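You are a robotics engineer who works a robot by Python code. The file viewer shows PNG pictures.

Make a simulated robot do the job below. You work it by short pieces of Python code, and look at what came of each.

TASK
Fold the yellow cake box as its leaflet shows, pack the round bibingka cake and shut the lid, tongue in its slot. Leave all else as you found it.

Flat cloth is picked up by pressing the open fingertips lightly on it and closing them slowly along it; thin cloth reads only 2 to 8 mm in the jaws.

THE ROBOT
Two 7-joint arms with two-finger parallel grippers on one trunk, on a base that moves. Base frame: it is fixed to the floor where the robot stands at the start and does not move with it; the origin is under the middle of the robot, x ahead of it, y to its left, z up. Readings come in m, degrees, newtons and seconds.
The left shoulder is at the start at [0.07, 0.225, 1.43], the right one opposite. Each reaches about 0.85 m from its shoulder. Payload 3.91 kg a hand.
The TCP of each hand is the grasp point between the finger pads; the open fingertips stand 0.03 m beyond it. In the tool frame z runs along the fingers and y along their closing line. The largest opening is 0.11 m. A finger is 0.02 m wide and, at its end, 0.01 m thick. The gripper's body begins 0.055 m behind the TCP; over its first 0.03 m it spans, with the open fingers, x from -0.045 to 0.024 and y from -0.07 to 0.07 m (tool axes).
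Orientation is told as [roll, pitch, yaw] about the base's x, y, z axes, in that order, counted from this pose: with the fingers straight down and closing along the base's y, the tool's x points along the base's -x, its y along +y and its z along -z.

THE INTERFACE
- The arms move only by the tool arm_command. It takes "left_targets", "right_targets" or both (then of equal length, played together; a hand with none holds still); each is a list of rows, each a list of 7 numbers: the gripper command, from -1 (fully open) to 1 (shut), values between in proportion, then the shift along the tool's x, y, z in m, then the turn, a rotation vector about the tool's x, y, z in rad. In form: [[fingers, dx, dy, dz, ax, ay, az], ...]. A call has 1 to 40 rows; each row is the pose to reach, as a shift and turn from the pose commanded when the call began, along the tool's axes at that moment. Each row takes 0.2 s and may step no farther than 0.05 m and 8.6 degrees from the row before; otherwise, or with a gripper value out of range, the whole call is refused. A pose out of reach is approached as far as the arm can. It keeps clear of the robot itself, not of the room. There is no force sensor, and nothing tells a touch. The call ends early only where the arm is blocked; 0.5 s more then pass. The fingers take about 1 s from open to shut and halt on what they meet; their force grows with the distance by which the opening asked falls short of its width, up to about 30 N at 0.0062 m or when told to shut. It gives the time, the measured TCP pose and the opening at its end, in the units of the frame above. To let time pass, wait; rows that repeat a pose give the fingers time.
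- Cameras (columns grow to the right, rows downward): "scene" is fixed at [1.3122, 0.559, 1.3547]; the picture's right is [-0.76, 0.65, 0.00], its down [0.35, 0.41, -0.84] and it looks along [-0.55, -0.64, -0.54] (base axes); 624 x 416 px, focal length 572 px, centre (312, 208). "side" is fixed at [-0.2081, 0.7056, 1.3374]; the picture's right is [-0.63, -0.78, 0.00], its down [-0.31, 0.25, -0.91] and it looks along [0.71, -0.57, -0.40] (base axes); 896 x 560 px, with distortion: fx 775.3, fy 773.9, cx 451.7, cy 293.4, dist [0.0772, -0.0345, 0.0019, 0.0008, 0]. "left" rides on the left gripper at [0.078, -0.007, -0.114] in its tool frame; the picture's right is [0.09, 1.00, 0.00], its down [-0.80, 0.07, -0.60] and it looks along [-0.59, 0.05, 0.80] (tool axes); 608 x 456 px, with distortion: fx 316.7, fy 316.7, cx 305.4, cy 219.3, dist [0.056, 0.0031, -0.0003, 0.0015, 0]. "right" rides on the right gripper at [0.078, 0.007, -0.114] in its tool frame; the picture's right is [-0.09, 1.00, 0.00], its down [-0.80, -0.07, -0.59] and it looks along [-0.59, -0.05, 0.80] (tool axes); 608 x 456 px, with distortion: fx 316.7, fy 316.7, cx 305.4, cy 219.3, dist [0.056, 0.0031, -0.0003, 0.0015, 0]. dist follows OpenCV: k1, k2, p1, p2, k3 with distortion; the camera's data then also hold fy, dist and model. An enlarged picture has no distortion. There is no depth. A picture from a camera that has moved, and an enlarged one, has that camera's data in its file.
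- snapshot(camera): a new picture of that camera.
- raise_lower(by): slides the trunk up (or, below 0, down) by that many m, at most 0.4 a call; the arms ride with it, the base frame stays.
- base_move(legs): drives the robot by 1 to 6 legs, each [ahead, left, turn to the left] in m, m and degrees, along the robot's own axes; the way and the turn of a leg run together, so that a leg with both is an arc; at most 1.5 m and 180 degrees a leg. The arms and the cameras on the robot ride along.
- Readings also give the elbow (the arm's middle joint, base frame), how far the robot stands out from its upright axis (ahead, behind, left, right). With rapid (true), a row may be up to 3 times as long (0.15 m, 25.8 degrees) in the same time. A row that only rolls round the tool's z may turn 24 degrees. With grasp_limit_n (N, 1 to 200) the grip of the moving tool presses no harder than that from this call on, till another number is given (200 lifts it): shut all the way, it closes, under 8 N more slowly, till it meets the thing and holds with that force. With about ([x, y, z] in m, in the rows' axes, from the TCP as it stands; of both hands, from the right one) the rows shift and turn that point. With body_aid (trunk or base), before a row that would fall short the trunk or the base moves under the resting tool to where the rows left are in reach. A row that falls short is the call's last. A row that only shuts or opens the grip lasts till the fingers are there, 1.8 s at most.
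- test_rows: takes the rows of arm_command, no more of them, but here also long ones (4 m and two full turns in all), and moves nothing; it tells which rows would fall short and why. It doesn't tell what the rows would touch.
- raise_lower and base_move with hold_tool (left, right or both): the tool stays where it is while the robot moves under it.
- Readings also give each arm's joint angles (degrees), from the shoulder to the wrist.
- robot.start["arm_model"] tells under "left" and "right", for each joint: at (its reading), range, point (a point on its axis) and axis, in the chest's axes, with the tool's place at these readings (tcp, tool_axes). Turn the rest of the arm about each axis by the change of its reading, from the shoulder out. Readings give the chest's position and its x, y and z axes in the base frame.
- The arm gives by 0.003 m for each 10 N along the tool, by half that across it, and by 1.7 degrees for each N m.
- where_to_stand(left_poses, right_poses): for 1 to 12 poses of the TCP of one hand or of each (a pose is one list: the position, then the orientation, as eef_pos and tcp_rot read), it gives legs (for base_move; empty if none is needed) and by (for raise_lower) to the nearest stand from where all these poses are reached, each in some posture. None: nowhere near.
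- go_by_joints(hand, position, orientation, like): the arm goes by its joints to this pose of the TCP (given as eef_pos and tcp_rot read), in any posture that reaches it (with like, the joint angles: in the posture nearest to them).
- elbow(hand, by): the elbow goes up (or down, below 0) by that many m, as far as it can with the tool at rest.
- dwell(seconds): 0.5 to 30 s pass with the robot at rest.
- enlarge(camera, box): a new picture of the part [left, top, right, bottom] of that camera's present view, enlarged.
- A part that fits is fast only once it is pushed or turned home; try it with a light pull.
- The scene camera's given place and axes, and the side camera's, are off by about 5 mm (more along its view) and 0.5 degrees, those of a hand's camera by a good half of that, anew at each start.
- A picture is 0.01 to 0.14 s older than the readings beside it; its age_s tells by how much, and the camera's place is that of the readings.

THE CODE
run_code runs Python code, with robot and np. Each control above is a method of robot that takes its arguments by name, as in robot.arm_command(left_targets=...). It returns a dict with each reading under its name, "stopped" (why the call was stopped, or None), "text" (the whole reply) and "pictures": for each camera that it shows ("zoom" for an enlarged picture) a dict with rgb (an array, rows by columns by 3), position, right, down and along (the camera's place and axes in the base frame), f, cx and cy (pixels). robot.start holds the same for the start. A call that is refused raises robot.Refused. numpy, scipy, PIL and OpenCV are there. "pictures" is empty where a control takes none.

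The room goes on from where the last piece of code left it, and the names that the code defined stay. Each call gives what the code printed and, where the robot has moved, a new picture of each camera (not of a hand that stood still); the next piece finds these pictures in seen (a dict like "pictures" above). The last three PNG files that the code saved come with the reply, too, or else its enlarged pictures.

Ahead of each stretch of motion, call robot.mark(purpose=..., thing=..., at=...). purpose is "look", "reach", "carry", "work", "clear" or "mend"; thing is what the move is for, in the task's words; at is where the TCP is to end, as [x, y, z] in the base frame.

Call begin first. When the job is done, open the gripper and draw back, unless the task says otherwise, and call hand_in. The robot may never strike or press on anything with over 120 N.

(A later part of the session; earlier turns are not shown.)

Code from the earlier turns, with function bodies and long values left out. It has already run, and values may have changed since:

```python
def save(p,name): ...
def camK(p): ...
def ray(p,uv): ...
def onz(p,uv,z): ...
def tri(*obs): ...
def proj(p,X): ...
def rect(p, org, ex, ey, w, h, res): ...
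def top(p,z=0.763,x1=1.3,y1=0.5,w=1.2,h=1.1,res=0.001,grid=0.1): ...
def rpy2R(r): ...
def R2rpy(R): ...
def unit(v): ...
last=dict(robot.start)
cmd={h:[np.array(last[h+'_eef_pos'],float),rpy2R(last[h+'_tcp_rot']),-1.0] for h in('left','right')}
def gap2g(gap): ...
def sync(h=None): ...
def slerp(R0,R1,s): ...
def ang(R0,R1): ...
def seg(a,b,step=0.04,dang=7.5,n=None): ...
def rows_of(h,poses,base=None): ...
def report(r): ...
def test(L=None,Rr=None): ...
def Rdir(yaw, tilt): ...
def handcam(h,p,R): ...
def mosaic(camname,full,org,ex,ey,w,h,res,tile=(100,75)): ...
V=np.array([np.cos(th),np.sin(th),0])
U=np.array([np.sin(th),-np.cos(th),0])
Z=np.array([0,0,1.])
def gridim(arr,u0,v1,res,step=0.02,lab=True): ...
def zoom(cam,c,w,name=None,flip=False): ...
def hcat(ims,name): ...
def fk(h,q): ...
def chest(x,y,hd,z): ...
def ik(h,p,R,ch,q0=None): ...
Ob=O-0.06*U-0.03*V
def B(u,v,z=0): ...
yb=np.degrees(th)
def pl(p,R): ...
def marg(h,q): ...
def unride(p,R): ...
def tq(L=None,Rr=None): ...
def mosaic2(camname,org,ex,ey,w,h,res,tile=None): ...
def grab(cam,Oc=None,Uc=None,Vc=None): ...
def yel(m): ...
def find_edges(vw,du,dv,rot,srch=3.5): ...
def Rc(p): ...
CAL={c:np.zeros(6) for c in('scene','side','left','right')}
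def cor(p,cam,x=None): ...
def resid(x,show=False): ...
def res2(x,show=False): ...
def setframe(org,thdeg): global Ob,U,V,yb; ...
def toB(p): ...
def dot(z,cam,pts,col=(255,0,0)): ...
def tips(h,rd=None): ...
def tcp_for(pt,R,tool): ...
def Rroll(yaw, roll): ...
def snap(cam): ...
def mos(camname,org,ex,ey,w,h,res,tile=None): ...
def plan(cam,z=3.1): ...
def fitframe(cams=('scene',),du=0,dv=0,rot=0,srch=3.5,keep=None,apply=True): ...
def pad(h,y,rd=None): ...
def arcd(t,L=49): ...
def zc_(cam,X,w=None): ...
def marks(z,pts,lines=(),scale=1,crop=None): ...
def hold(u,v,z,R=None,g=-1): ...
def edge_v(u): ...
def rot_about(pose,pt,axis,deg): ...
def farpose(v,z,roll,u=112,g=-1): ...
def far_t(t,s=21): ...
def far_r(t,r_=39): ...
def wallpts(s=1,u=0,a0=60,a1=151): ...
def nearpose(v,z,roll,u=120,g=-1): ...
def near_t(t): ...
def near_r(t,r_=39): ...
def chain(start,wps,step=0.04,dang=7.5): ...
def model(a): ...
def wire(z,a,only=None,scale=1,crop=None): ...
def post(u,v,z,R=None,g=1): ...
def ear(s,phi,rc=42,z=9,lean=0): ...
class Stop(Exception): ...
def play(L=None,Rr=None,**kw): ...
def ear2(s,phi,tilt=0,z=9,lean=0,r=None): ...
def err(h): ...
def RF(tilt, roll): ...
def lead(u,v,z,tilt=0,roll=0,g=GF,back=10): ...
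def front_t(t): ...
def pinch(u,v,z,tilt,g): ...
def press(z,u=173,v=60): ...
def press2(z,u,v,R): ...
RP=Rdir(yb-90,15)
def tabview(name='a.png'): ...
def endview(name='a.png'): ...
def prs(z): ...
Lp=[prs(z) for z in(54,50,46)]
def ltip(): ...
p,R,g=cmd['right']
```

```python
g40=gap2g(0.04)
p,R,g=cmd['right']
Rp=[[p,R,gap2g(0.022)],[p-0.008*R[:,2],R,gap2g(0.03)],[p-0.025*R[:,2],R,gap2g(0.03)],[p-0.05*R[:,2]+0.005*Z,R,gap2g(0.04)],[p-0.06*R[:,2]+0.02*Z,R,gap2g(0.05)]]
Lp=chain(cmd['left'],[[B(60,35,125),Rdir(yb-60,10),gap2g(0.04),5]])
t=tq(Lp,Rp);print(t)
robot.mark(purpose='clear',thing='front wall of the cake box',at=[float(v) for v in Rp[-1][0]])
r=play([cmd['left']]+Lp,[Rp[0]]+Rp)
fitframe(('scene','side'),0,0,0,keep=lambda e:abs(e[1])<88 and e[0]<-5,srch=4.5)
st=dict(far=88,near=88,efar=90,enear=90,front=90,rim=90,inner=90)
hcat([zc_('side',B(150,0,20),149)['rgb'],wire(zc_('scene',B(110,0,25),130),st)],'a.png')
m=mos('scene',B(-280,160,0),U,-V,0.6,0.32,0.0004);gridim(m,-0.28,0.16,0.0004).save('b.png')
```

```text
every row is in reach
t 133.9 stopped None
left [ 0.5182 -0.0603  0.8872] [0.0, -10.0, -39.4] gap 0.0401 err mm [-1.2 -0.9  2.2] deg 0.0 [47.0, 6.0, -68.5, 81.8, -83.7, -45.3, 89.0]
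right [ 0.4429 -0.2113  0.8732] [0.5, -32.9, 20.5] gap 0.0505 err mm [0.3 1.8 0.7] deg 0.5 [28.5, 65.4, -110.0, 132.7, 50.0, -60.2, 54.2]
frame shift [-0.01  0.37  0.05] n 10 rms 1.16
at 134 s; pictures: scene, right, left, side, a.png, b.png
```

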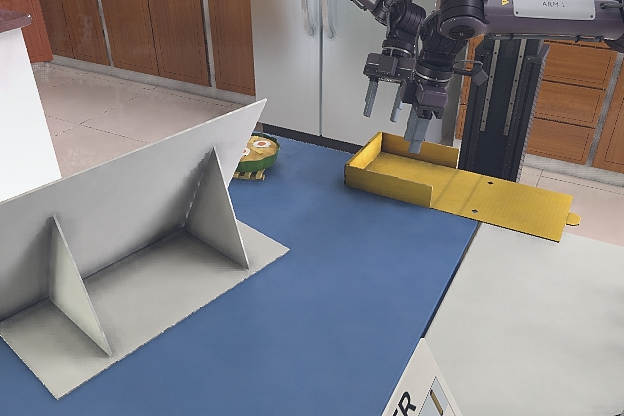

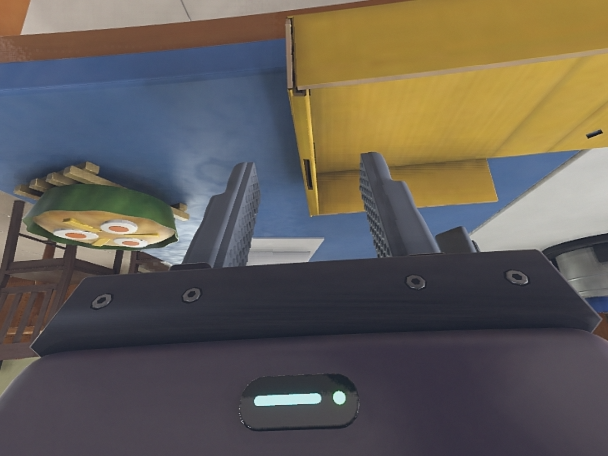

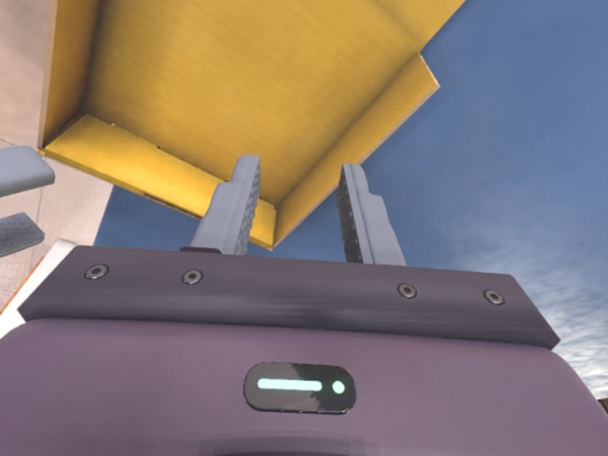

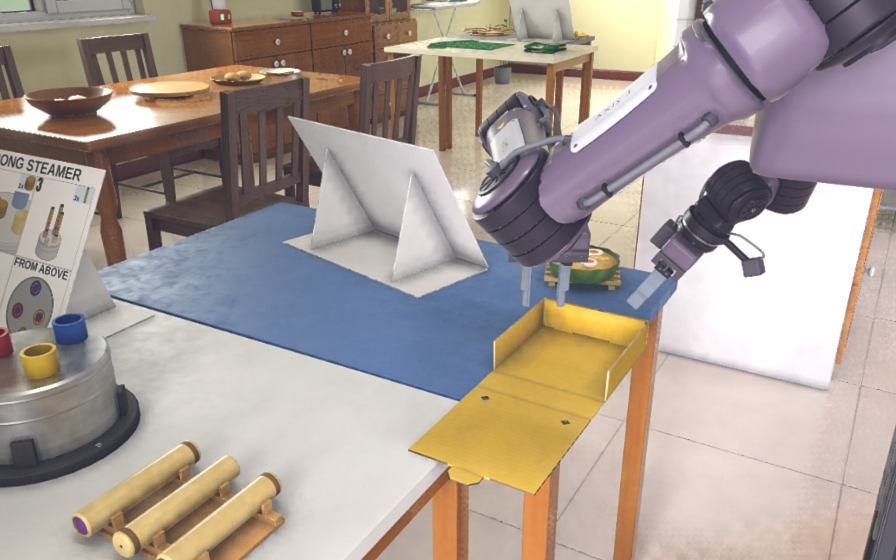

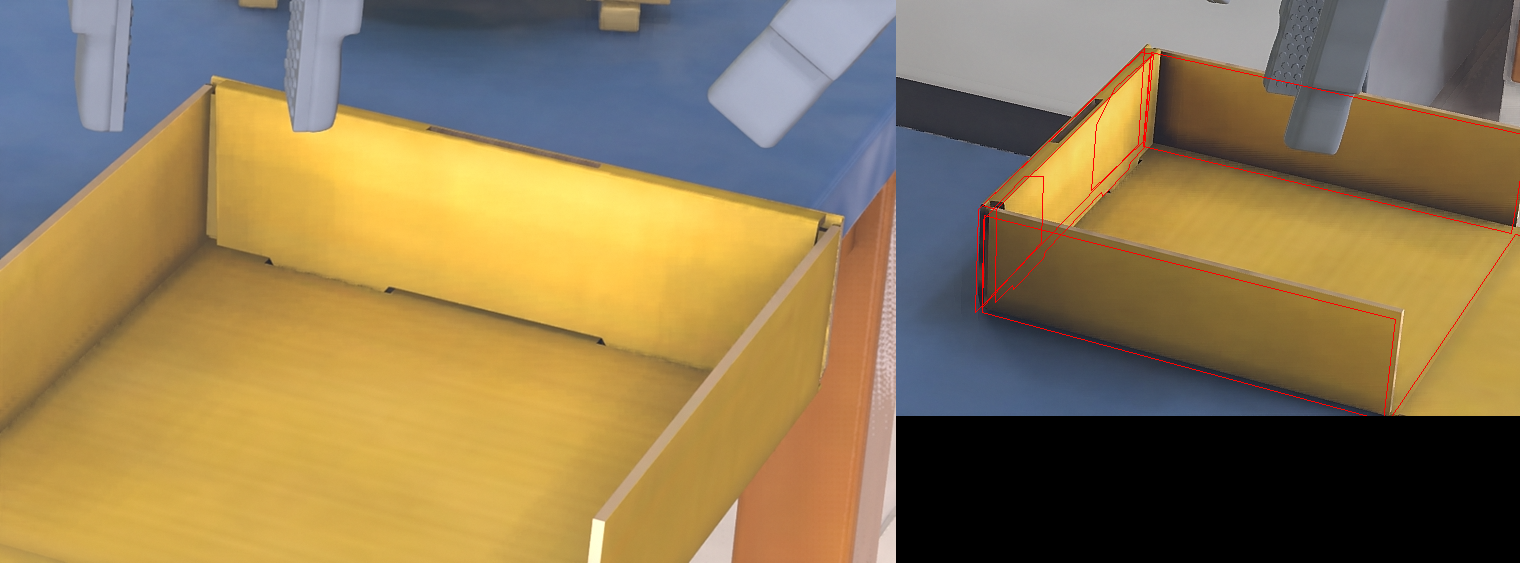

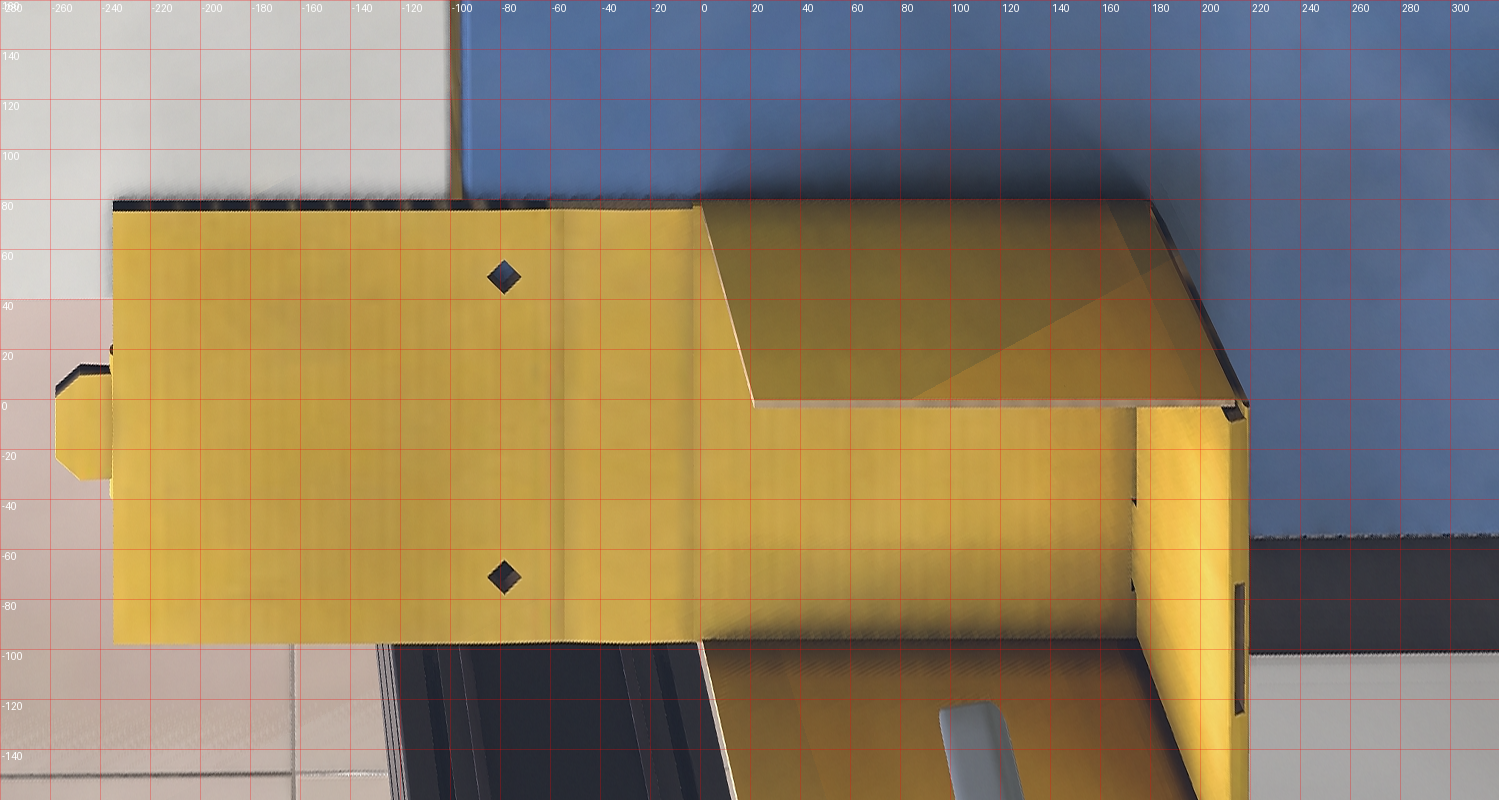

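```python
import inspect
s=snap('scene'); d=snap('side')
from PIL import Image
Image.fromarray(s['rgb']).resize((1248,832)).save('a.png'); Image.fromarray(d['rgb']).save('b.png')
print(Ob,yb)
```

```text
[ 0.4659 -0.0154  0.76  ] 20.660432184524904
at 134 s; pictures: a.png, b.png
```

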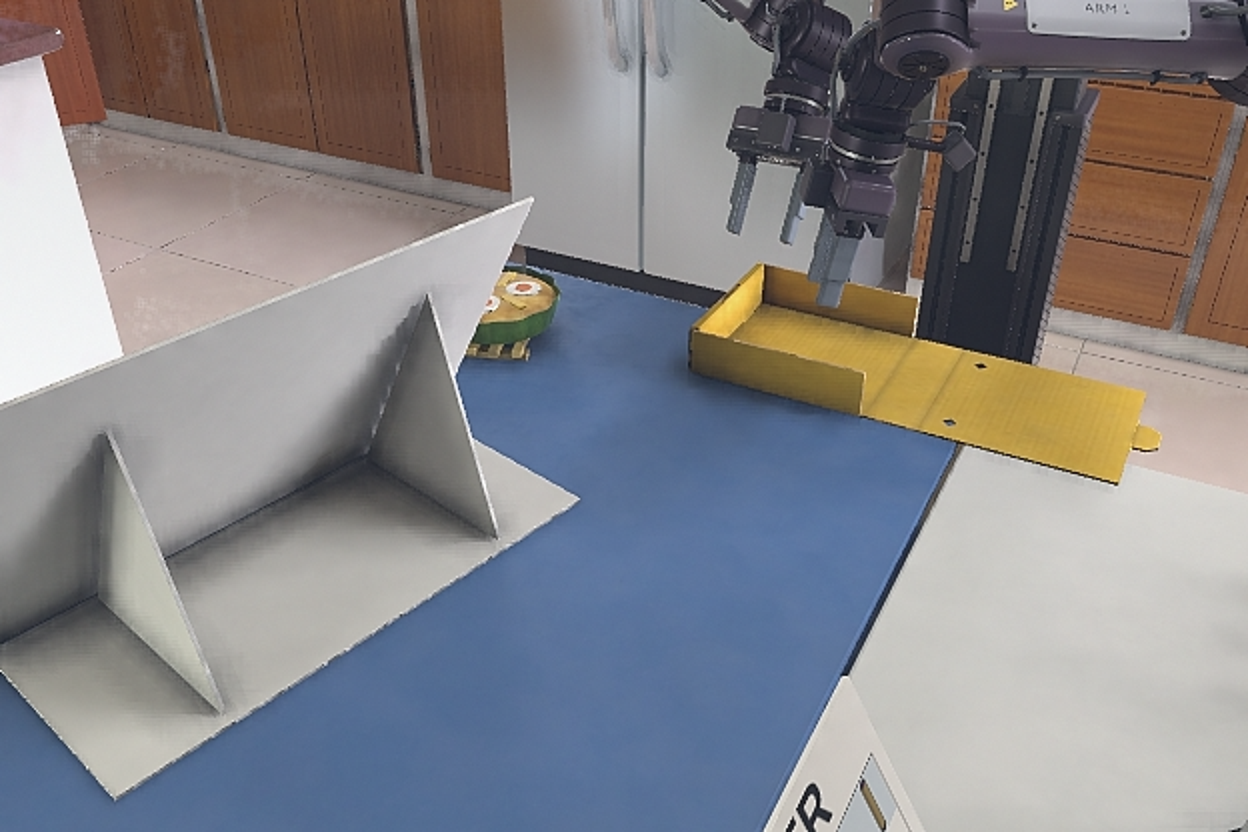

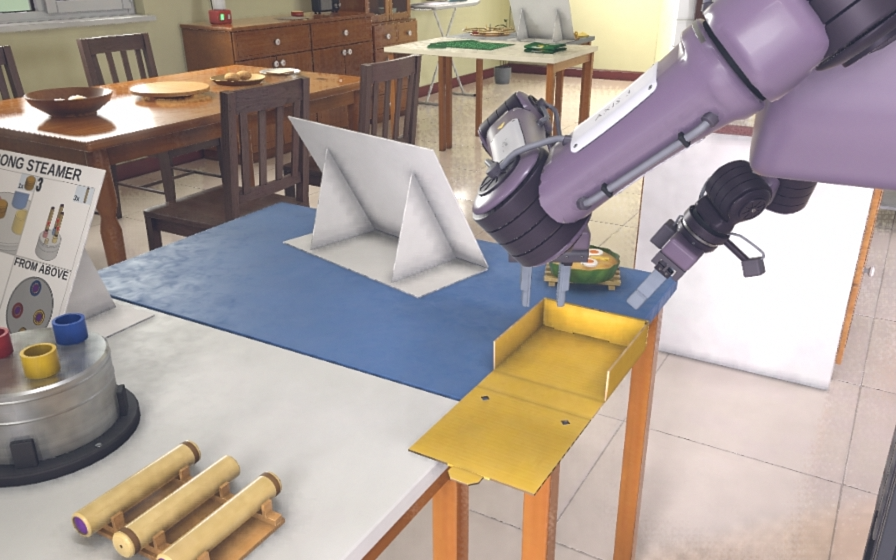

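```python
setframe(B(0,-6,0),yb)
r=fitframe(('scene','side'),0,0,0,keep=lambda e:abs(e[1])<88 and e[0]<-5)
print(r,Ob,yb)
st=dict(far=88,near=88,efar=90,enear=90,front=90,rim=90,inner=90,back=0,lid=0,tongue=0)
z1=zc_('scene',B(-40,0,10),260); z2=zc_('side',B(-40,0,10),300)
i1=wire(z1,st); i2=wire(z2,st)
print(type(i1))
hcat([i1],'a.png'); hcat([i2],'b.png')
```

```text
frame shift [-0.    0.97  0.13] n 68 rms 0.2
[-0.0016  0.9692  0.1334] [ 0.4612 -0.0172  0.76  ] 20.79382026093169
<class 'numpy.ndarray'>
at 134 s; pictures: a.png, b.png
```

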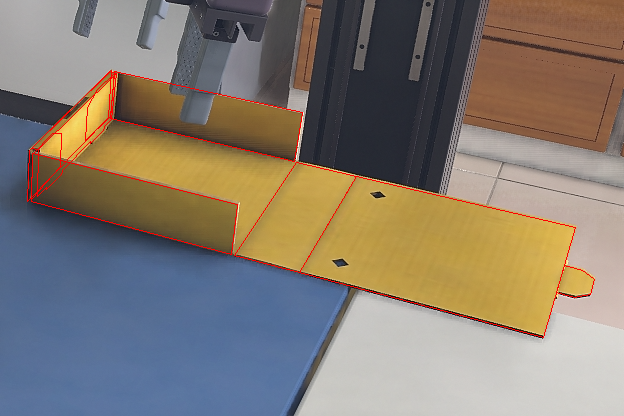

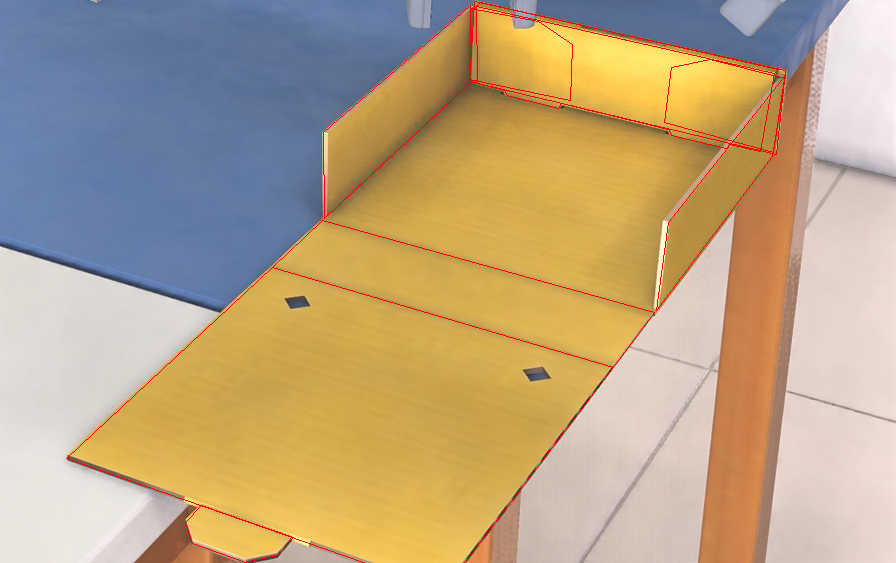

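```python
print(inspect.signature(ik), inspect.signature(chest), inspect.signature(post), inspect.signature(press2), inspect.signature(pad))
am=robot.start['arm_model']
print(am['left'])
print({k:v for k,v in last.items() if k not in('pictures','text')})
print(toB(np.array([0.112,-0.1385,0.76])), toB(np.array([0.705,-0.352,0.81])))
print([edge_v(u) for u in(-90,0,200,400)])
for px in [(830,388),(660,355)]:
    print(onz(d,px,0.0) if True else 0)
```

```text
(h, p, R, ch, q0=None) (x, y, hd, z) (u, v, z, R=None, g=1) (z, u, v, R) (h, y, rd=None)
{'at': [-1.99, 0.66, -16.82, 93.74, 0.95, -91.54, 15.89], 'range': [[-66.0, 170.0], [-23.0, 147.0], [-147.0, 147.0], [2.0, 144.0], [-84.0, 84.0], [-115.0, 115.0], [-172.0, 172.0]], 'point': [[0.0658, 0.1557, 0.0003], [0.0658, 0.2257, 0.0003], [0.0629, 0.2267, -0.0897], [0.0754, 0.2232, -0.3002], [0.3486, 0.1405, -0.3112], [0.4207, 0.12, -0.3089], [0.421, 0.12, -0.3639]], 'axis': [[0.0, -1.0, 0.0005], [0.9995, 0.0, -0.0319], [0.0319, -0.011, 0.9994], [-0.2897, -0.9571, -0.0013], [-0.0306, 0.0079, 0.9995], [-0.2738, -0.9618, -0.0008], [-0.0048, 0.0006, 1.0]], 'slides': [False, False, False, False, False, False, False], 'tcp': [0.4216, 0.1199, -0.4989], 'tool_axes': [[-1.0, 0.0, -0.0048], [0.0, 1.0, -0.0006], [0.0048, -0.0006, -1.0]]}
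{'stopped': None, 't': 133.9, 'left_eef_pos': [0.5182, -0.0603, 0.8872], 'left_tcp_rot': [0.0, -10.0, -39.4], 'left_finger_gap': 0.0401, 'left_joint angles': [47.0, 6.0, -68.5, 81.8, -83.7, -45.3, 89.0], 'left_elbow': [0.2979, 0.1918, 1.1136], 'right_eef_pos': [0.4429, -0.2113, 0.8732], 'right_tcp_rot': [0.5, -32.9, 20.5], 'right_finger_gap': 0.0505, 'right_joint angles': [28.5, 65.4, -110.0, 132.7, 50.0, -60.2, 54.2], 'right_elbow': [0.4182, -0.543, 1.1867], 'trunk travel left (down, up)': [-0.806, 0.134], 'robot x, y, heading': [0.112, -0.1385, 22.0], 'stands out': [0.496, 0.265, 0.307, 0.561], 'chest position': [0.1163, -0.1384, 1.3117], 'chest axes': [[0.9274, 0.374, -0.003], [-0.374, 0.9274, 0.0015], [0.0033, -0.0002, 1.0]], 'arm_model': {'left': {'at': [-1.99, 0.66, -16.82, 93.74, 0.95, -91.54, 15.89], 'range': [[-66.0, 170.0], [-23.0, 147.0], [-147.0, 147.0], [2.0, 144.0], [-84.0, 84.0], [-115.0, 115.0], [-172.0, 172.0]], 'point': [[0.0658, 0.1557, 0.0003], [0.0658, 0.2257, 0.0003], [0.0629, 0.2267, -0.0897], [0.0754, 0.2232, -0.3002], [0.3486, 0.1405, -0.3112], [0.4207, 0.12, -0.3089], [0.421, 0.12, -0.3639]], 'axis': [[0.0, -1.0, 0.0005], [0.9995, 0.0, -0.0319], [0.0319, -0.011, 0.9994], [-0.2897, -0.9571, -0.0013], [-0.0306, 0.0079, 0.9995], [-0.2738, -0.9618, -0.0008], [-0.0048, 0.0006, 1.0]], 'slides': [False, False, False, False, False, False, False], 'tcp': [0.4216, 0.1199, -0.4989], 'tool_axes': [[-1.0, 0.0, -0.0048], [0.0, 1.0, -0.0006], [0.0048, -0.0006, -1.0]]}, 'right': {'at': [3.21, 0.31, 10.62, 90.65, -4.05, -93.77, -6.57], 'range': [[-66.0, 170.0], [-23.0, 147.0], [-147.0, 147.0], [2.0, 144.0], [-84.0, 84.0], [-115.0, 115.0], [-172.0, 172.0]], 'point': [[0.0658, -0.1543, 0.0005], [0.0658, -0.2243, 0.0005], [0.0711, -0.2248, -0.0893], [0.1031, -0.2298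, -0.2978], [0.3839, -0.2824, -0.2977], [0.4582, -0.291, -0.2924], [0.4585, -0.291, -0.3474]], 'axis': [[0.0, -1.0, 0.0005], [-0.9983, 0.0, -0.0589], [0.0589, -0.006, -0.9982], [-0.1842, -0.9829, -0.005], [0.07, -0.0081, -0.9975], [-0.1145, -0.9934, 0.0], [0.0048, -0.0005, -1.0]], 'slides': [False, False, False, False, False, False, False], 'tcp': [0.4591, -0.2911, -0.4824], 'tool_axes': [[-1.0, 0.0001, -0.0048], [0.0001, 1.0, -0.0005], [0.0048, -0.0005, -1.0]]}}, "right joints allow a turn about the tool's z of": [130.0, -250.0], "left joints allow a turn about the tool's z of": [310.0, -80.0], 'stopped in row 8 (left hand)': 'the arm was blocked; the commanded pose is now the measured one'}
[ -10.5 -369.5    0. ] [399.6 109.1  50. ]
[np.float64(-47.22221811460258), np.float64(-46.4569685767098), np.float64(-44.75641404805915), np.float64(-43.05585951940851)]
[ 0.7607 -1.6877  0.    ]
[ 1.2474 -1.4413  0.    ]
at 134 s; pictures: none, as the robot has not moved
```

```python
def P(u,v,z): return B(u,v,z)
keysL={'tong0':(B(-243,0,15),RF(0,-40)),'tong1':(B(-210,0,42),RF(0,15)),'under':(B(-70,-90,-5),Rdir(yb,45)),'up':(B(-15,-90,70),Rdir(yb,45)),'cake':(B(340,109,55),Rdir(yb-90,6)),'inbox':(B(25,100,42),Rdir(yb-90,6))}
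keysR={'hold':(B(95,0,30),Rdir(yb+90,25)),'slide':(B(95,140,30),Rdir(yb+90,25)),'cake':(B(462,109,55),Rdir(yb+90,16)),'inbox':(B(147,100,42),Rdir(yb+90,16))}
for ub in (185,225,250):
    c=B(ub,-372,0); ch=chest(c[0],c[1],22,1.31); print('base u',ub,c)
    for h,K in(('left',keysL),('right',keysR)):
        for k,(p,R) in K.items():
            print(' ',h,k,ik(h,p,R,ch))
r=robot.where_to_stand(left_poses=[list(p)+list(R2rpy(R)) for p,R in keysL.values()],right_poses=[list(p)+list(R2rpy(R)) for p,R in keysR.values()])
print(r['text'])
```

```text
base u 185 [ 0.1791 -0.3222  0.76  ]
  left tong0 (array([  23.,    7.,   52.,   54.,   37., -109.,  -87.]), 0.0, array([0.25, 0.01, 1.04]))
  left tong1 (array([-10.,  12.,   2.,  96.,  35., -85., -36.]), 0.0, array([ 0.1 , -0.04,  1.02]))
  left under (array([-41.,  36., -26., 105.,  24., -17.,  29.]), 0.0, array([-0.05,  0.01,  1.11]))
  left up (array([-44.,  36., -31., 121.,  34., -27.,  18.]), 0.0, array([-0.06,  0.01,  1.12]))
  left cake (array([ 40., -23., -37.,  31., -37., -68., -14.]), 0.0, array([ 0.38, -0.14,  1.11]))
  left inbox (array([  9.,  -4.,   4.,  79., -43., -88., -51.]), 0.0, array([ 0.23, -0.08,  1.02]))
  right hold (array([  1.,  -6., -23.,  80., -47., -66., -20.]), 0.0, array([ 0.33, -0.46,  1.01]))
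  right slide (array([ 29., -11., -16.,  44., -45., -58., -27.]), 0.0, array([ 0.45, -0.39,  1.06]))
  right cake (array([ 16.,  -9.,  38.,  79., -37., -96., -86.]), 0.0, array([ 0.4 , -0.44,  1.03]))
  right inbox (array([ 18.,  -8., -16.,  65., -51., -73., -21.]), 0.0, array([ 0.41, -0.42,  1.03]))
base u 225 [ 0.1933 -0.3596  0.76  ]
  left tong0 (array([  28.,   15.,   53.,   42.,   40., -106.,  -93.]), 0.0, array([0.27, 0.02, 1.06]))
  left tong1 (array([ -9.,  11.,  10.,  94.,  27., -84., -36.]), 0.0, array([ 0.12, -0.08,  1.02]))
  left under (array([-46.,  34., -14., 105.,  14., -13.,  29.]), 0.0, array([-0.05, -0.04,  1.12]))
  left up (array([-49.,  40., -23., 122.,  27., -25.,  25.]), 0.0, array([-0.05, -0.02,  1.14]))
  left cake (array([ 34., -17., -34.,  44., -43., -73., -12.]), 0.0, array([ 0.37, -0.15,  1.08]))
  left inbox (array([  9.,  -4.,  10.,  80., -42., -89., -58.]), 0.0, array([ 0.24, -0.12,  1.02]))
  right hold (array([  7.,  -6., -32.,  75., -45., -62., -13.]), 0.0, array([ 0.37, -0.48,  1.02]))
  right slide (array([ 35., -14., -23.,  35., -43., -52., -23.]), 0.0, array([ 0.48, -0.4 ,  1.09]))
  right cake (array([ 13., -12.,  33.,  80., -39., -95., -80.]), 0.0, array([ 0.4 , -0.46,  1.03]))
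  right inbox (array([ 21., -10., -21.,  60., -46., -71., -21.]), 0.0, array([ 0.43, -0.44,  1.04]))
base u 250 [ 0.2022 -0.383   0.76  ]
  left tong0 (array([  31.,   21.,   56.,   33.,   37., -103.,  -92.]), 0.0, array([0.27, 0.02, 1.08]))
  left tong1 (array([ -7.,  10.,  15.,  92.,  27., -83., -41.]), 0.0, array([ 0.14, -0.1 ,  1.02]))
  left under (array([-49.,  26.,  -2., 104.,   3., -11.,  24.]), 0.0, array([-0.05, -0.1 ,  1.12]))
  left up (array([-49.,  48., -23., 121.,  28., -25.,  33.]), 0.0, array([-0.04, -0.  ,  1.16]))
  left cake (array([ 29., -15., -30.,  52., -39., -77., -20.]), 0.0, array([ 0.35, -0.17,  1.07]))
  left inbox (array([  9.,  -3.,  13.,  80., -41., -89., -62.]), 0.0, array([ 0.25, -0.14,  1.02]))
  right hold (array([ 10.,  -7., -36.,  71., -43., -60., -11.]), 0.0, array([ 0.39, -0.49,  1.02]))
  right slide (array([ 38., -18., -23.,  29., -37., -51., -27.]), 0.0, array([ 0.49, -0.4 ,  1.1 ]))
  right cake (array([ 12., -12.,  30.,  81., -41., -94., -75.]), 0.0, array([ 0.4 , -0.48,  1.03]))
  right inbox (array([ 24., -11., -25.,  56., -44., -69., -18.]), 0.0, array([ 0.45, -0.45,  1.05]))
legs: [[0.0, -0.375, 0.0], [0.0, 0.0, 15.0]]
by: -0.5
at 134 s; pictures: scene, side
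```

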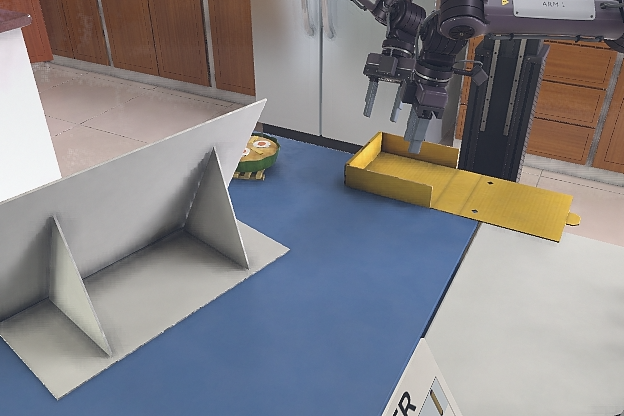

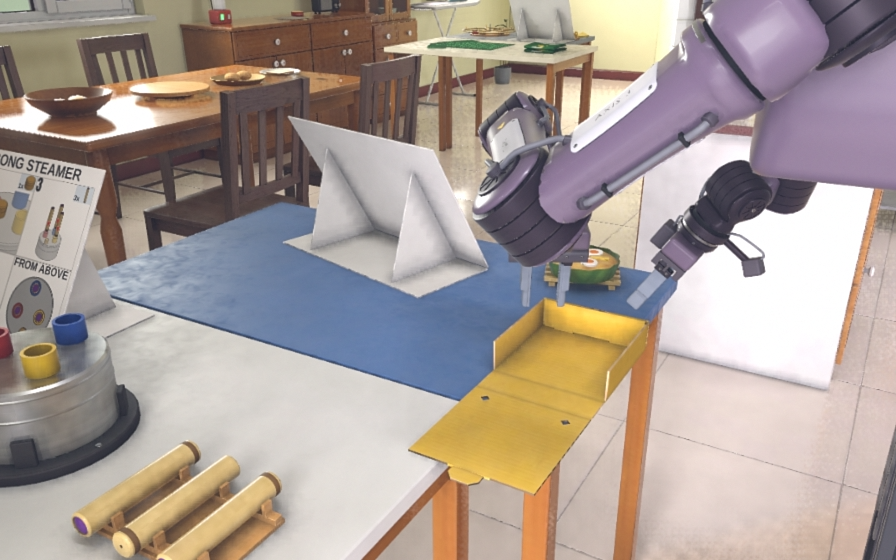

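```python
sync('left'); sync('right')
def shifted(ps,ub,vb=-369.5):
    dlt=B(-10.5,-369.5,0)-B(ub,vb,0)
    return [[p+dlt,R,g] for p,R,g in ps]
import re
def tst(L=None,Rr=None):
    t=tq(L,Rr)
    return t
for ub in (185,225):
    print('=== ub',ub)
    L=[[B(-243,0,70),RF(0,-40),0.45],[B(-243,0,15),RF(0,-40),0.45],[B(-210,0,42),RF(0,15),0.45],[B(-150,-110,70),Rdir(yb,30),1],[B(-70,-90,-5),Rdir(yb,45),1],[B(-15,-90,70),Rdir(yb,45),1]]
    print('L1',tst(shifted(L,ub),None))
    L=[[B(340,109,100),Rdir(yb-90,6),-1],[B(340,109,55),Rdir(yb-90,6),-1],[B(25,100,100),Rdir(yb-90,6),-1],[B(25,100,42),Rdir(yb-90,6),-1]]
    Rr=[[B(462,109,100),Rdir(yb+90,16),-1],[B(462,109,55),Rdir(yb+90,16),-1],[B(147,100,100),Rdir(yb+90,16),-1],[B(147,100,42),Rdir(yb+90,16),-1]]
    print('cake',tst(shifted(L,ub),shifted(Rr,ub)))
```

```text
=== ub 185
L1 every row is in reach
cake left hand would fall short: row 1, 2 (row 1: the arm would meet the robot's body; short by 0.009 m and 2.0 degrees; another posture of the arm reaches the last pose; with body_aid the robot looks for a place from which the rows are in reach)
=== ub 225
L1 every row is in reach
cake every row is in reach
at 134 s; pictures: scene, side
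```

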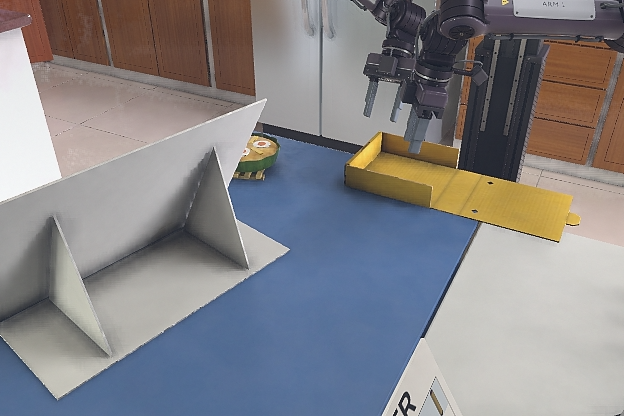

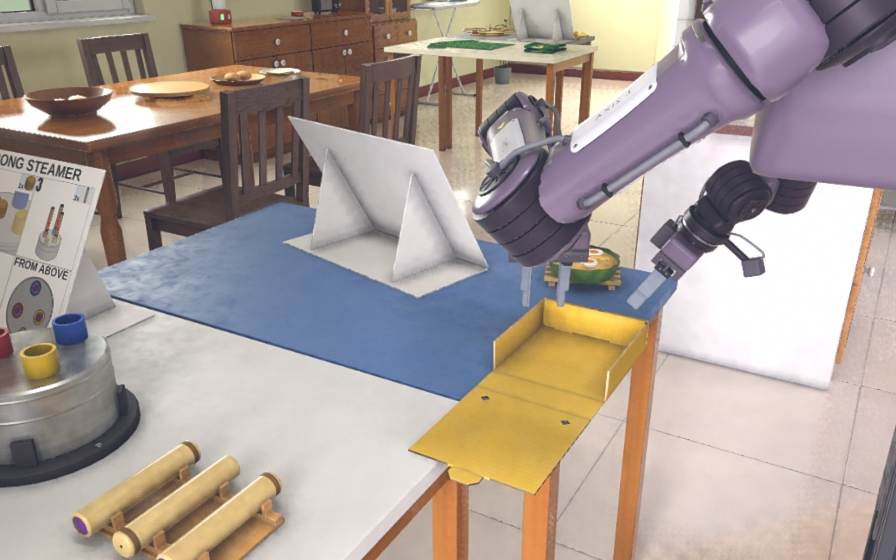

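```python
for ub in (215,225,235):
    for (uu,t) in ((75,25),(95,25),(110,20)):
        Rr=[[B(uu,0,100),Rdir(yb+90,t),0],[B(uu,0,25),Rdir(yb+90,t),0],[B(uu,60,25),Rdir(yb+90,t),0],[B(uu,110,25),Rdir(yb+90,t),0],[B(uu,145,25),Rdir(yb+90,t),0]]
        print(ub,uu,t,tst(None,shifted(Rr,ub))[:200])
for ub in (205,215):
    L=[[B(340,109,100),Rdir(yb-90,6),-1],[B(340,109,55),Rdir(yb-90,6),-1],[B(25,100,100),Rdir(yb-90,6),-1],[B(25,100,42),Rdir(yb-90,6),-1]]
    Rr=[[B(462,109,100),Rdir(yb+90,16),-1],[B(462,109,55),Rdir(yb+90,16),-1],[B(147,100,100),Rdir(yb+90,16),-1],[B(147,100,42),Rdir(yb+90,16),-1]]
    print(ub,'cake',tst(shifted(L,ub),shifted(Rr,ub))[:200])
z1=zc_('scene',B(400,109,30),70); z2=zc_('side',B(400,109,30),150)
hcat([z1['rgb']],'a.png'); hcat([z2['rgb']],'b.png')
```

```text
215 75 25 right hand would fall short: row 1, 2, 3, 4, 5 (row 1: the arm would meet the other arm; short by 0.109 m and 29.0 degrees; the last pose is in reach with the trunk moved by -0.15 m; with body_aid the
215 95 25 right hand would fall short: row 1, 2, 3, 4, 5 (row 1: the arm would meet the other arm; short by 0.094 m and 27.0 degrees; the last pose is in reach with the trunk moved by -0.15 m; with body_aid the
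215 110 20 right hand would fall short: row 1, 2, 3, 4, 5 (row 1: the arm would meet the other arm; short by 0.083 m and 25.0 degrees; the last pose is in reach with the trunk moved by -0.15 m; with body_aid the
225 75 25 right hand would fall short: row 1, 2, 3, 4, 5 (row 1: the arm would meet the other arm; short by 0.116 m and 30.0 degrees; the last pose is in reach with the trunk moved by -0.2 m; with body_aid the 
225 95 25 right hand would fall short: row 1, 2, 3, 4, 5 (row 1: the arm would meet the other arm; short by 0.102 m and 28.0 degrees; the last pose is in reach with the trunk moved by -0.15 m; with body_aid the
225 110 20 right hand would fall short: row 1, 2, 3, 4, 5 (row 1: the arm would meet the other arm; short by 0.102 m and 30.0 degrees; the last pose is in reach with the trunk moved by -0.15 m; with body_aid the
235 75 25 right hand would fall short: row 1, 2, 3, 4, 5 (row 1: the arm would meet the other arm; short by 0.123 m and 32.0 degrees; the last pose is in reach with the trunk moved by -0.2 m; with body_aid the 
235 95 25 right hand would fall short: row 1, 2, 3, 4, 5 (row 1: the arm would meet the other arm; short by 0.109 m and 29.0 degrees; the last pose is in reach with the trunk moved by -0.15 m; with body_aid the
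235 110 20 right hand would fall short: row 1, 2, 3, 4, 5 (row 1: the arm would meet the other arm; short by 0.095 m and 27.0 degrees; the last pose is in reach with the trunk moved by -0.15 m; with body_aid the
205 cake left hand would fall short: row 2 (row 2: the arm would meet the robot's body; short by 0.028 m and 0.0 degrees; another posture of the arm reaches the last pose; with body_aid the robot looks for a p
215 cake left hand would fall short: row 2 (row 2: the arm would meet the robot's body; short by 0.004 m and 0.0 degrees; another posture of the arm reaches the last pose; with body_aid the robot looks for a p
at 134 s; pictures: scene, side, a.png, b.png
```

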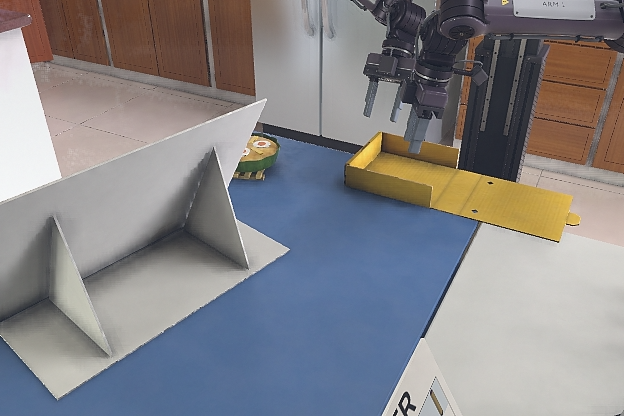

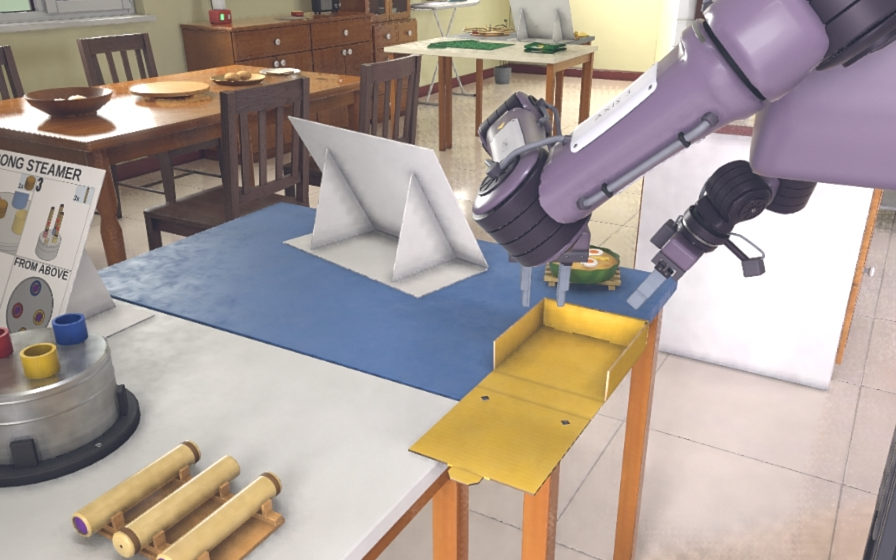

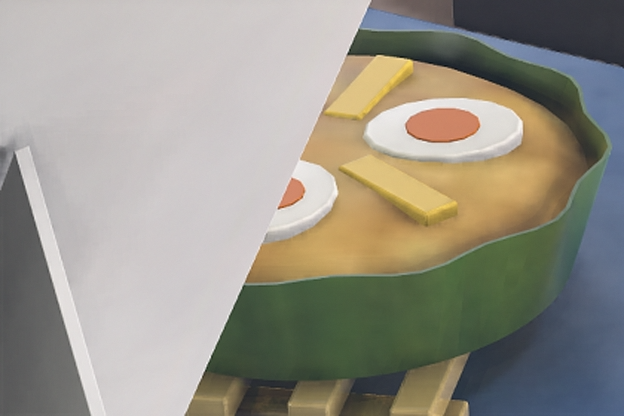

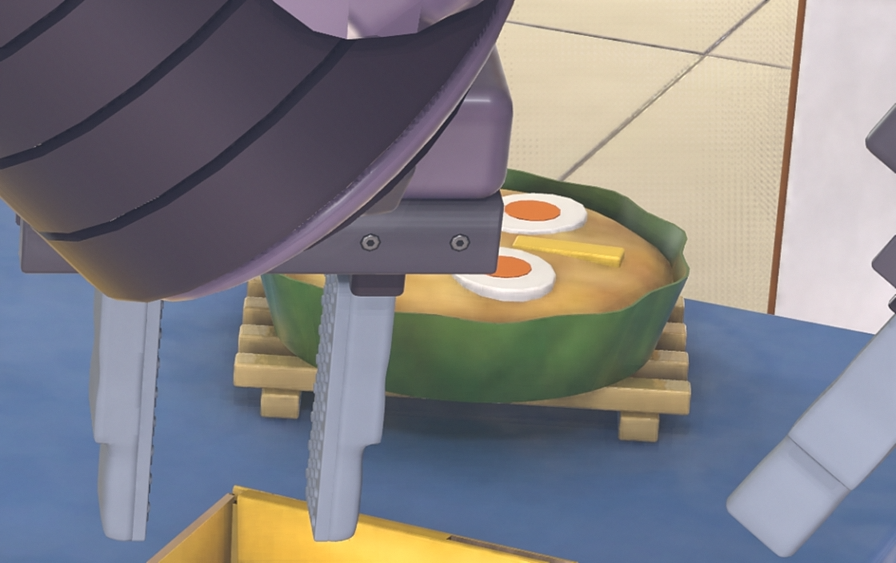

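```python
for ub in (225,235):
    for (uu,t) in ((75,25),(95,25),(110,20)):
        Rr=[[B(uu+200,0,100),Rdir(yb+90,t),0],[B(uu,0,100),Rdir(yb+90,t),0],[B(uu,0,25),Rdir(yb+90,t),0],[B(uu,0,25),Rdir(yb+90,t),0],[B(uu,0,25),Rdir(yb+90,t),0],[B(uu,0,25),Rdir(yb+90,t),0],[B(uu,60,25),Rdir(yb+90,t),0],[B(uu,110,25),Rdir(yb+90,t),0],[B(uu,145,25),Rdir(yb+90,t),0]]
        L=[[B(-243,0,70),RF(0,-40),0.45],[B(-243,0,15),RF(0,-40),0.45],[B(-210,0,42),RF(0,15),0.45],[B(-150,-110,70),Rdir(yb,30),1],[B(-70,-90,-5),Rdir(yb,45),1],[B(-15,-90,70),Rdir(yb,45),1]]+[[B(-100,-100,150),Rdir(yb,20),1]]*3
        print(ub,uu,t,tst(shifted(L,ub),shifted(Rr,ub))[:260])
```

```text
225 75 25 every row is in reach
225 95 25 every row is in reach
225 110 20 every row is in reach
235 75 25 every row is in reach
235 95 25 every row is in reach
235 110 20 every row is in reach
at 134 s; pictures: scene, side
```

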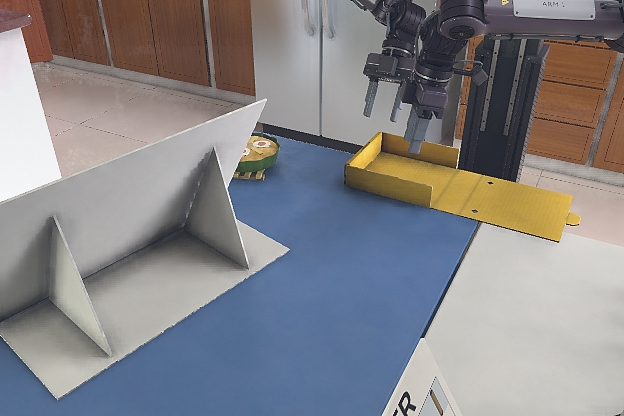

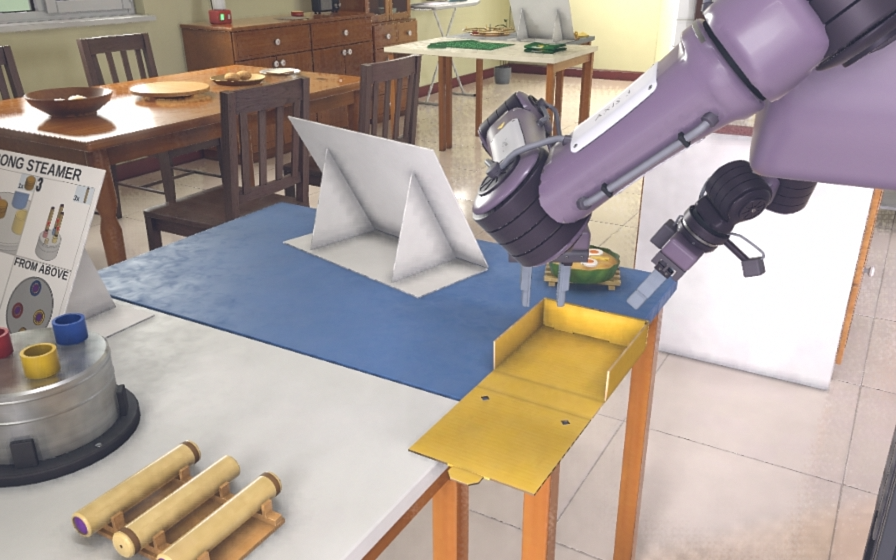

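```python
ub=232
Rh=Rdir(yb+90,25)
Rr=[[B(245,15,100),Rh,0],[B(57,15,100),Rh,0],[B(57,15,25),Rh,0],[B(57,15,25),Rh,0],[B(57,15,25),Rh,0],[B(57,15,25),Rh,0],[B(57,70,32),Rh,0],[B(57,130,32),Rh,0]]
L=[[B(-243,0,70),RF(0,-40),0.45],[B(-243,0,15),RF(0,-40),0.45],[B(-210,0,42),RF(0,15),0.45],[B(-150,-110,70),Rdir(yb,30),1],[B(-82,-100,0),Rdir(yb,45),1],[B(-10,-100,72),Rdir(yb,45),1]]+[[B(-100,-110,150),Rdir(yb,20),1]]*2
t=tst(shifted(L,ub),shifted(Rr,ub)); print(t[:300])
GT=34.0
def tg(a,ui,z=3.7):
    R=RF(0,-a)
    tool=(0,-GT/2,30) if a>=0 else (0,-GT/2-10,30)
    uu=ui if a>=0 else ui+10*np.cos(np.radians(a))
    return [tcp_for(B(uu,0,z),R,tool),R,gap2g(GT/1000)]
print(toB(tg(38,-225)[0]))
Lt=tg(30,-250,60)
Rt=[tcp_for(B(50,15,75),Rh,(0,0,30)),Rh,gap2g(0.09)]
n=14
Lp=seg(cmd['left'],Lt,n=n); Rp=seg(cmd['right'],Rt,n=n)
t2=tq(Lp,Rp); print(t2)
if 'every row' in t and 'every row' in t2:
    robot.mark(purpose='reach',thing='tongue of the cake box',at=list(Lt[0]))
    play(Lp,Rp)
    c=B(ub,-372,0)[:2]-np.array(last['robot x, y, heading'][:2]); hd=np.radians(last['robot x, y, heading'][2])
    leg=[float(c@[np.cos(hd),np.sin(hd)]),float(c@[-np.sin(hd),np.cos(hd)]),0.0]; print(leg)
    r=robot.base_move(legs=[leg],hold_tool='both'); last.update(r); print(r['text']); sync('left'); sync('right')
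```

```text
every row is in reach
[-256.9   -0.    16.9]
every row is in reach
t 138.8 stopped None
left [0.3631 0.2428 0.8344] [-29.9, 0.1, 20.7] gap 0.0332 err mm [ 1.2 -1.5 -3.1] deg 0.2 [29.4, 67.2, -61.7, 96.5, -53.7, 5.9, 105.2]
right [ 0.4987 -0.0728  0.8611] [0.2, -24.8, 110.5] gap 0.0895 err mm [ 1.2 -2.4 -1.1] deg 0.3 [59.2, 47.9, -94.0, 106.2, -48.0, -11.4, 48.3]
[-0.00758194388908563, -0.2424419558960192, 0.0]
t: 144.2
left_eef_pos: [0.3629, 0.2468, 0.8344]
left_tcp_rot: [-29.9, 0.1, 20.8]
left_finger_gap: 0.0332
left_joint angles: [43.2, 65.2, -68.9, 47.3, -73.7, 28.9, 64.3]
left_elbow: [0.1718, 0.1526, 1.2123]
right_eef_pos: [0.4966, -0.0711, 0.8603]
right_tcp_rot: [0.2, -24.8, 110.5]
right_finger_gap: 0.0895
right_joint angles: [59.1, 4.9, -92.6, 78.8, -52.8, -19.5, 62.3]
right_elbow: [0.5848, -0.4566, 1.1575]
trunk travel left (down, up): [-0.806, 0.134]
robot x, y, heading: [0.1976, -0.3692, 22.0]
stands out: [0.47, 0.265, 0.661, 0.29]
chest position: [0.1985, -0.3611, 1.3122]
chest axes: [[0.9273, 0.3742, -0.0037], [-0.3742, 0.9273, -0.0022], [0.0026, 0.0034, 1.0]]
at 144 s; pictures: scene, right, left, side
```

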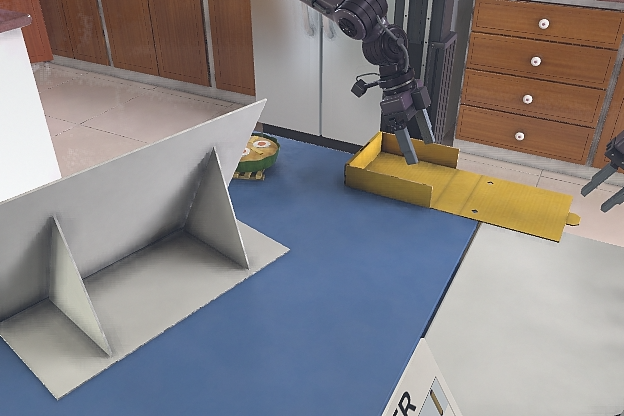

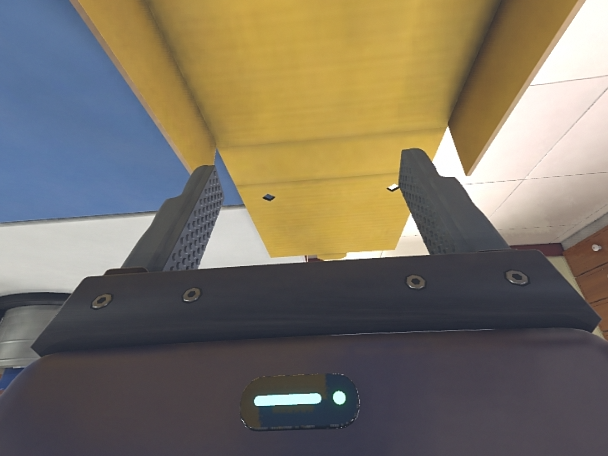

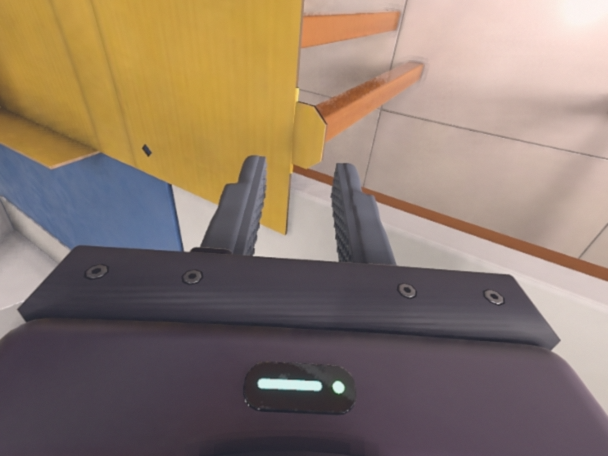

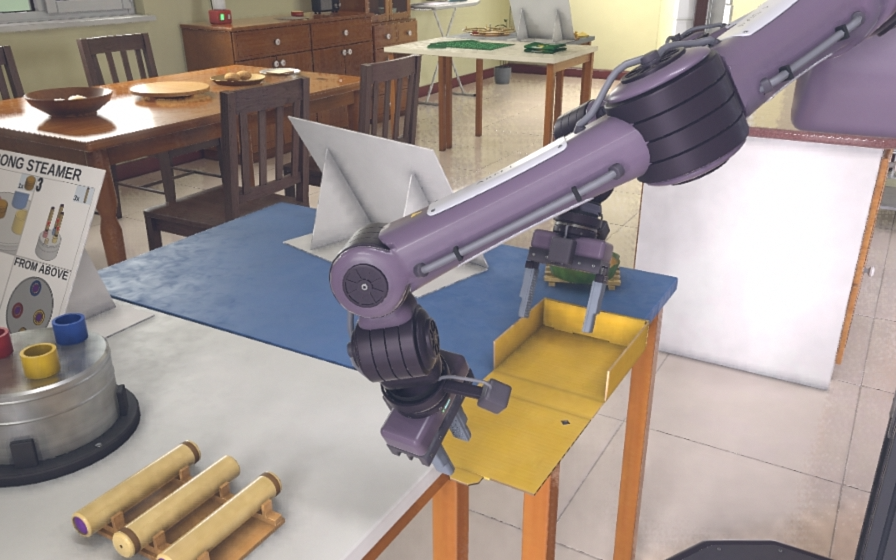

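```python
zl=zc_('left',B(-240,0,2),200)
i1=wire(zl,st)
zr=snap('right'); 
zs=zc_('scene',B(-250,0,30),90)
def tips(h):
    p,R,g=cmd[h]; gp=last[h+'_finger_gap']
    pts=[]
    for sy in(1,-1):
        for x in(-.01,.01):
            for y in(gp/2,gp/2+.01): pts.append(np.array(last[h+'_eef_pos'])+rpy2R(last[h+'_tcp_rot'])@np.array([x,sy*y,.03]))
    return pts
i2=marks(zs,tips('left'))
zd=zc_('side',B(-250,0,30),140); i3=marks(zd,tips('left'))
hcat([i1],'a.png'); hcat([i2,i3],'b.png')
```

```text
at 144 s; pictures: a.png, b.png
```

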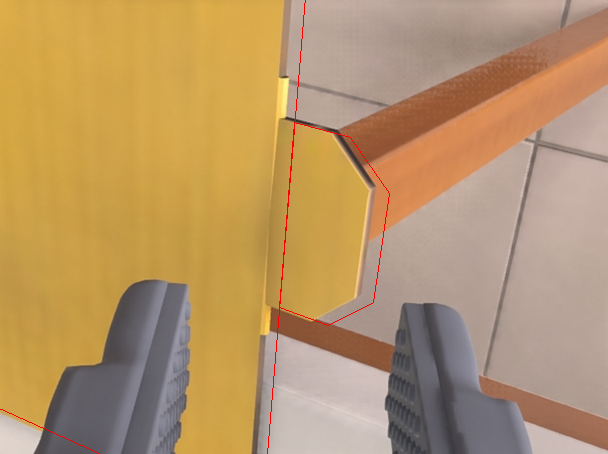

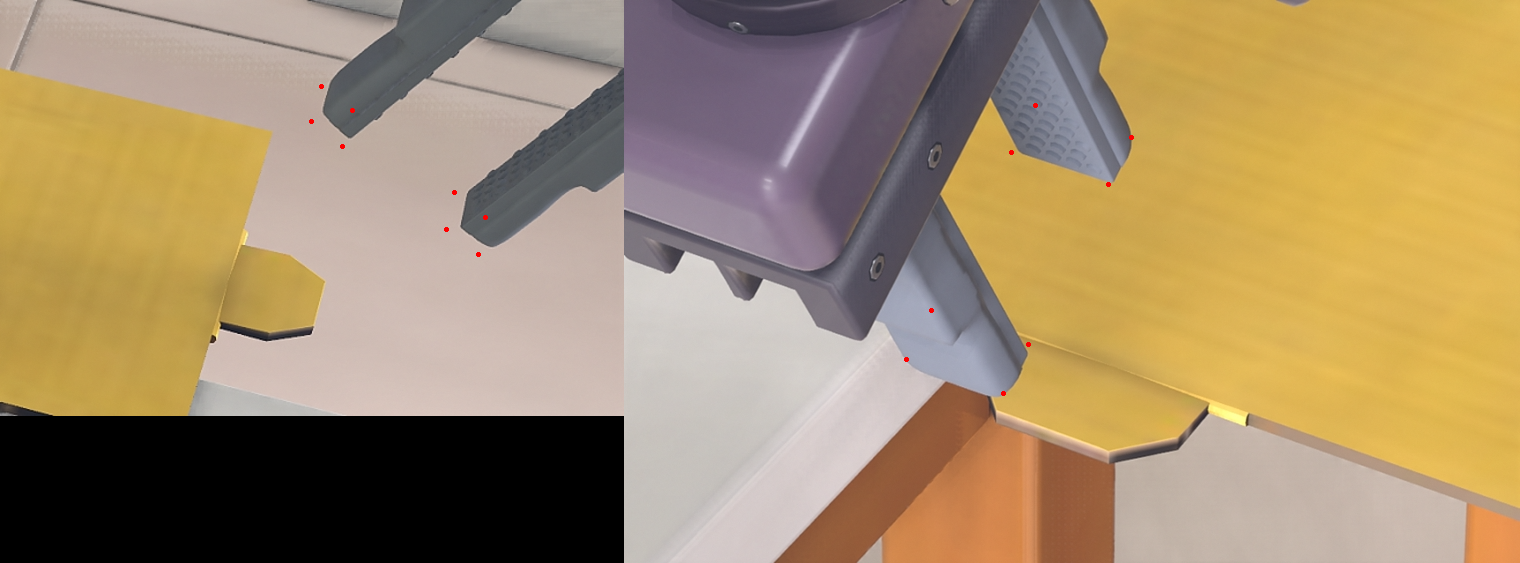

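```python
r=robot.snapshot(camera='scene'); print(r['text'][:900]); print(r.keys())
print(zl['position'], np.array(last['left_eef_pos'])+rpy2R(last['left_tcp_rot'])@np.array([0.078,-0.007,-0.114]))
print(CAL)
```

```text
taken
dict_keys(['stopped', 'text', 'taken', 'pictures'])
[0.2678 0.2667 0.9379] [0.2721 0.2666 0.9369]
{'scene': array([2.9336, 0.5506, 1.2107, 0.0739, 0.0454, 0.1919]), 'side': array([1.8087, 2.1846, 4.7739, 0.0797, 0.1865, 0.0823]), 'left': array([ 2.2908, -1.5841, -2.5366,  0.1038,  0.1359, -0.2551]), 'right': array([-1.8294,  0.0114,  2.2579, -0.4182, -0.0358, -0.0904])}
at 144 s; pictures: none, as the robot has not moved
```

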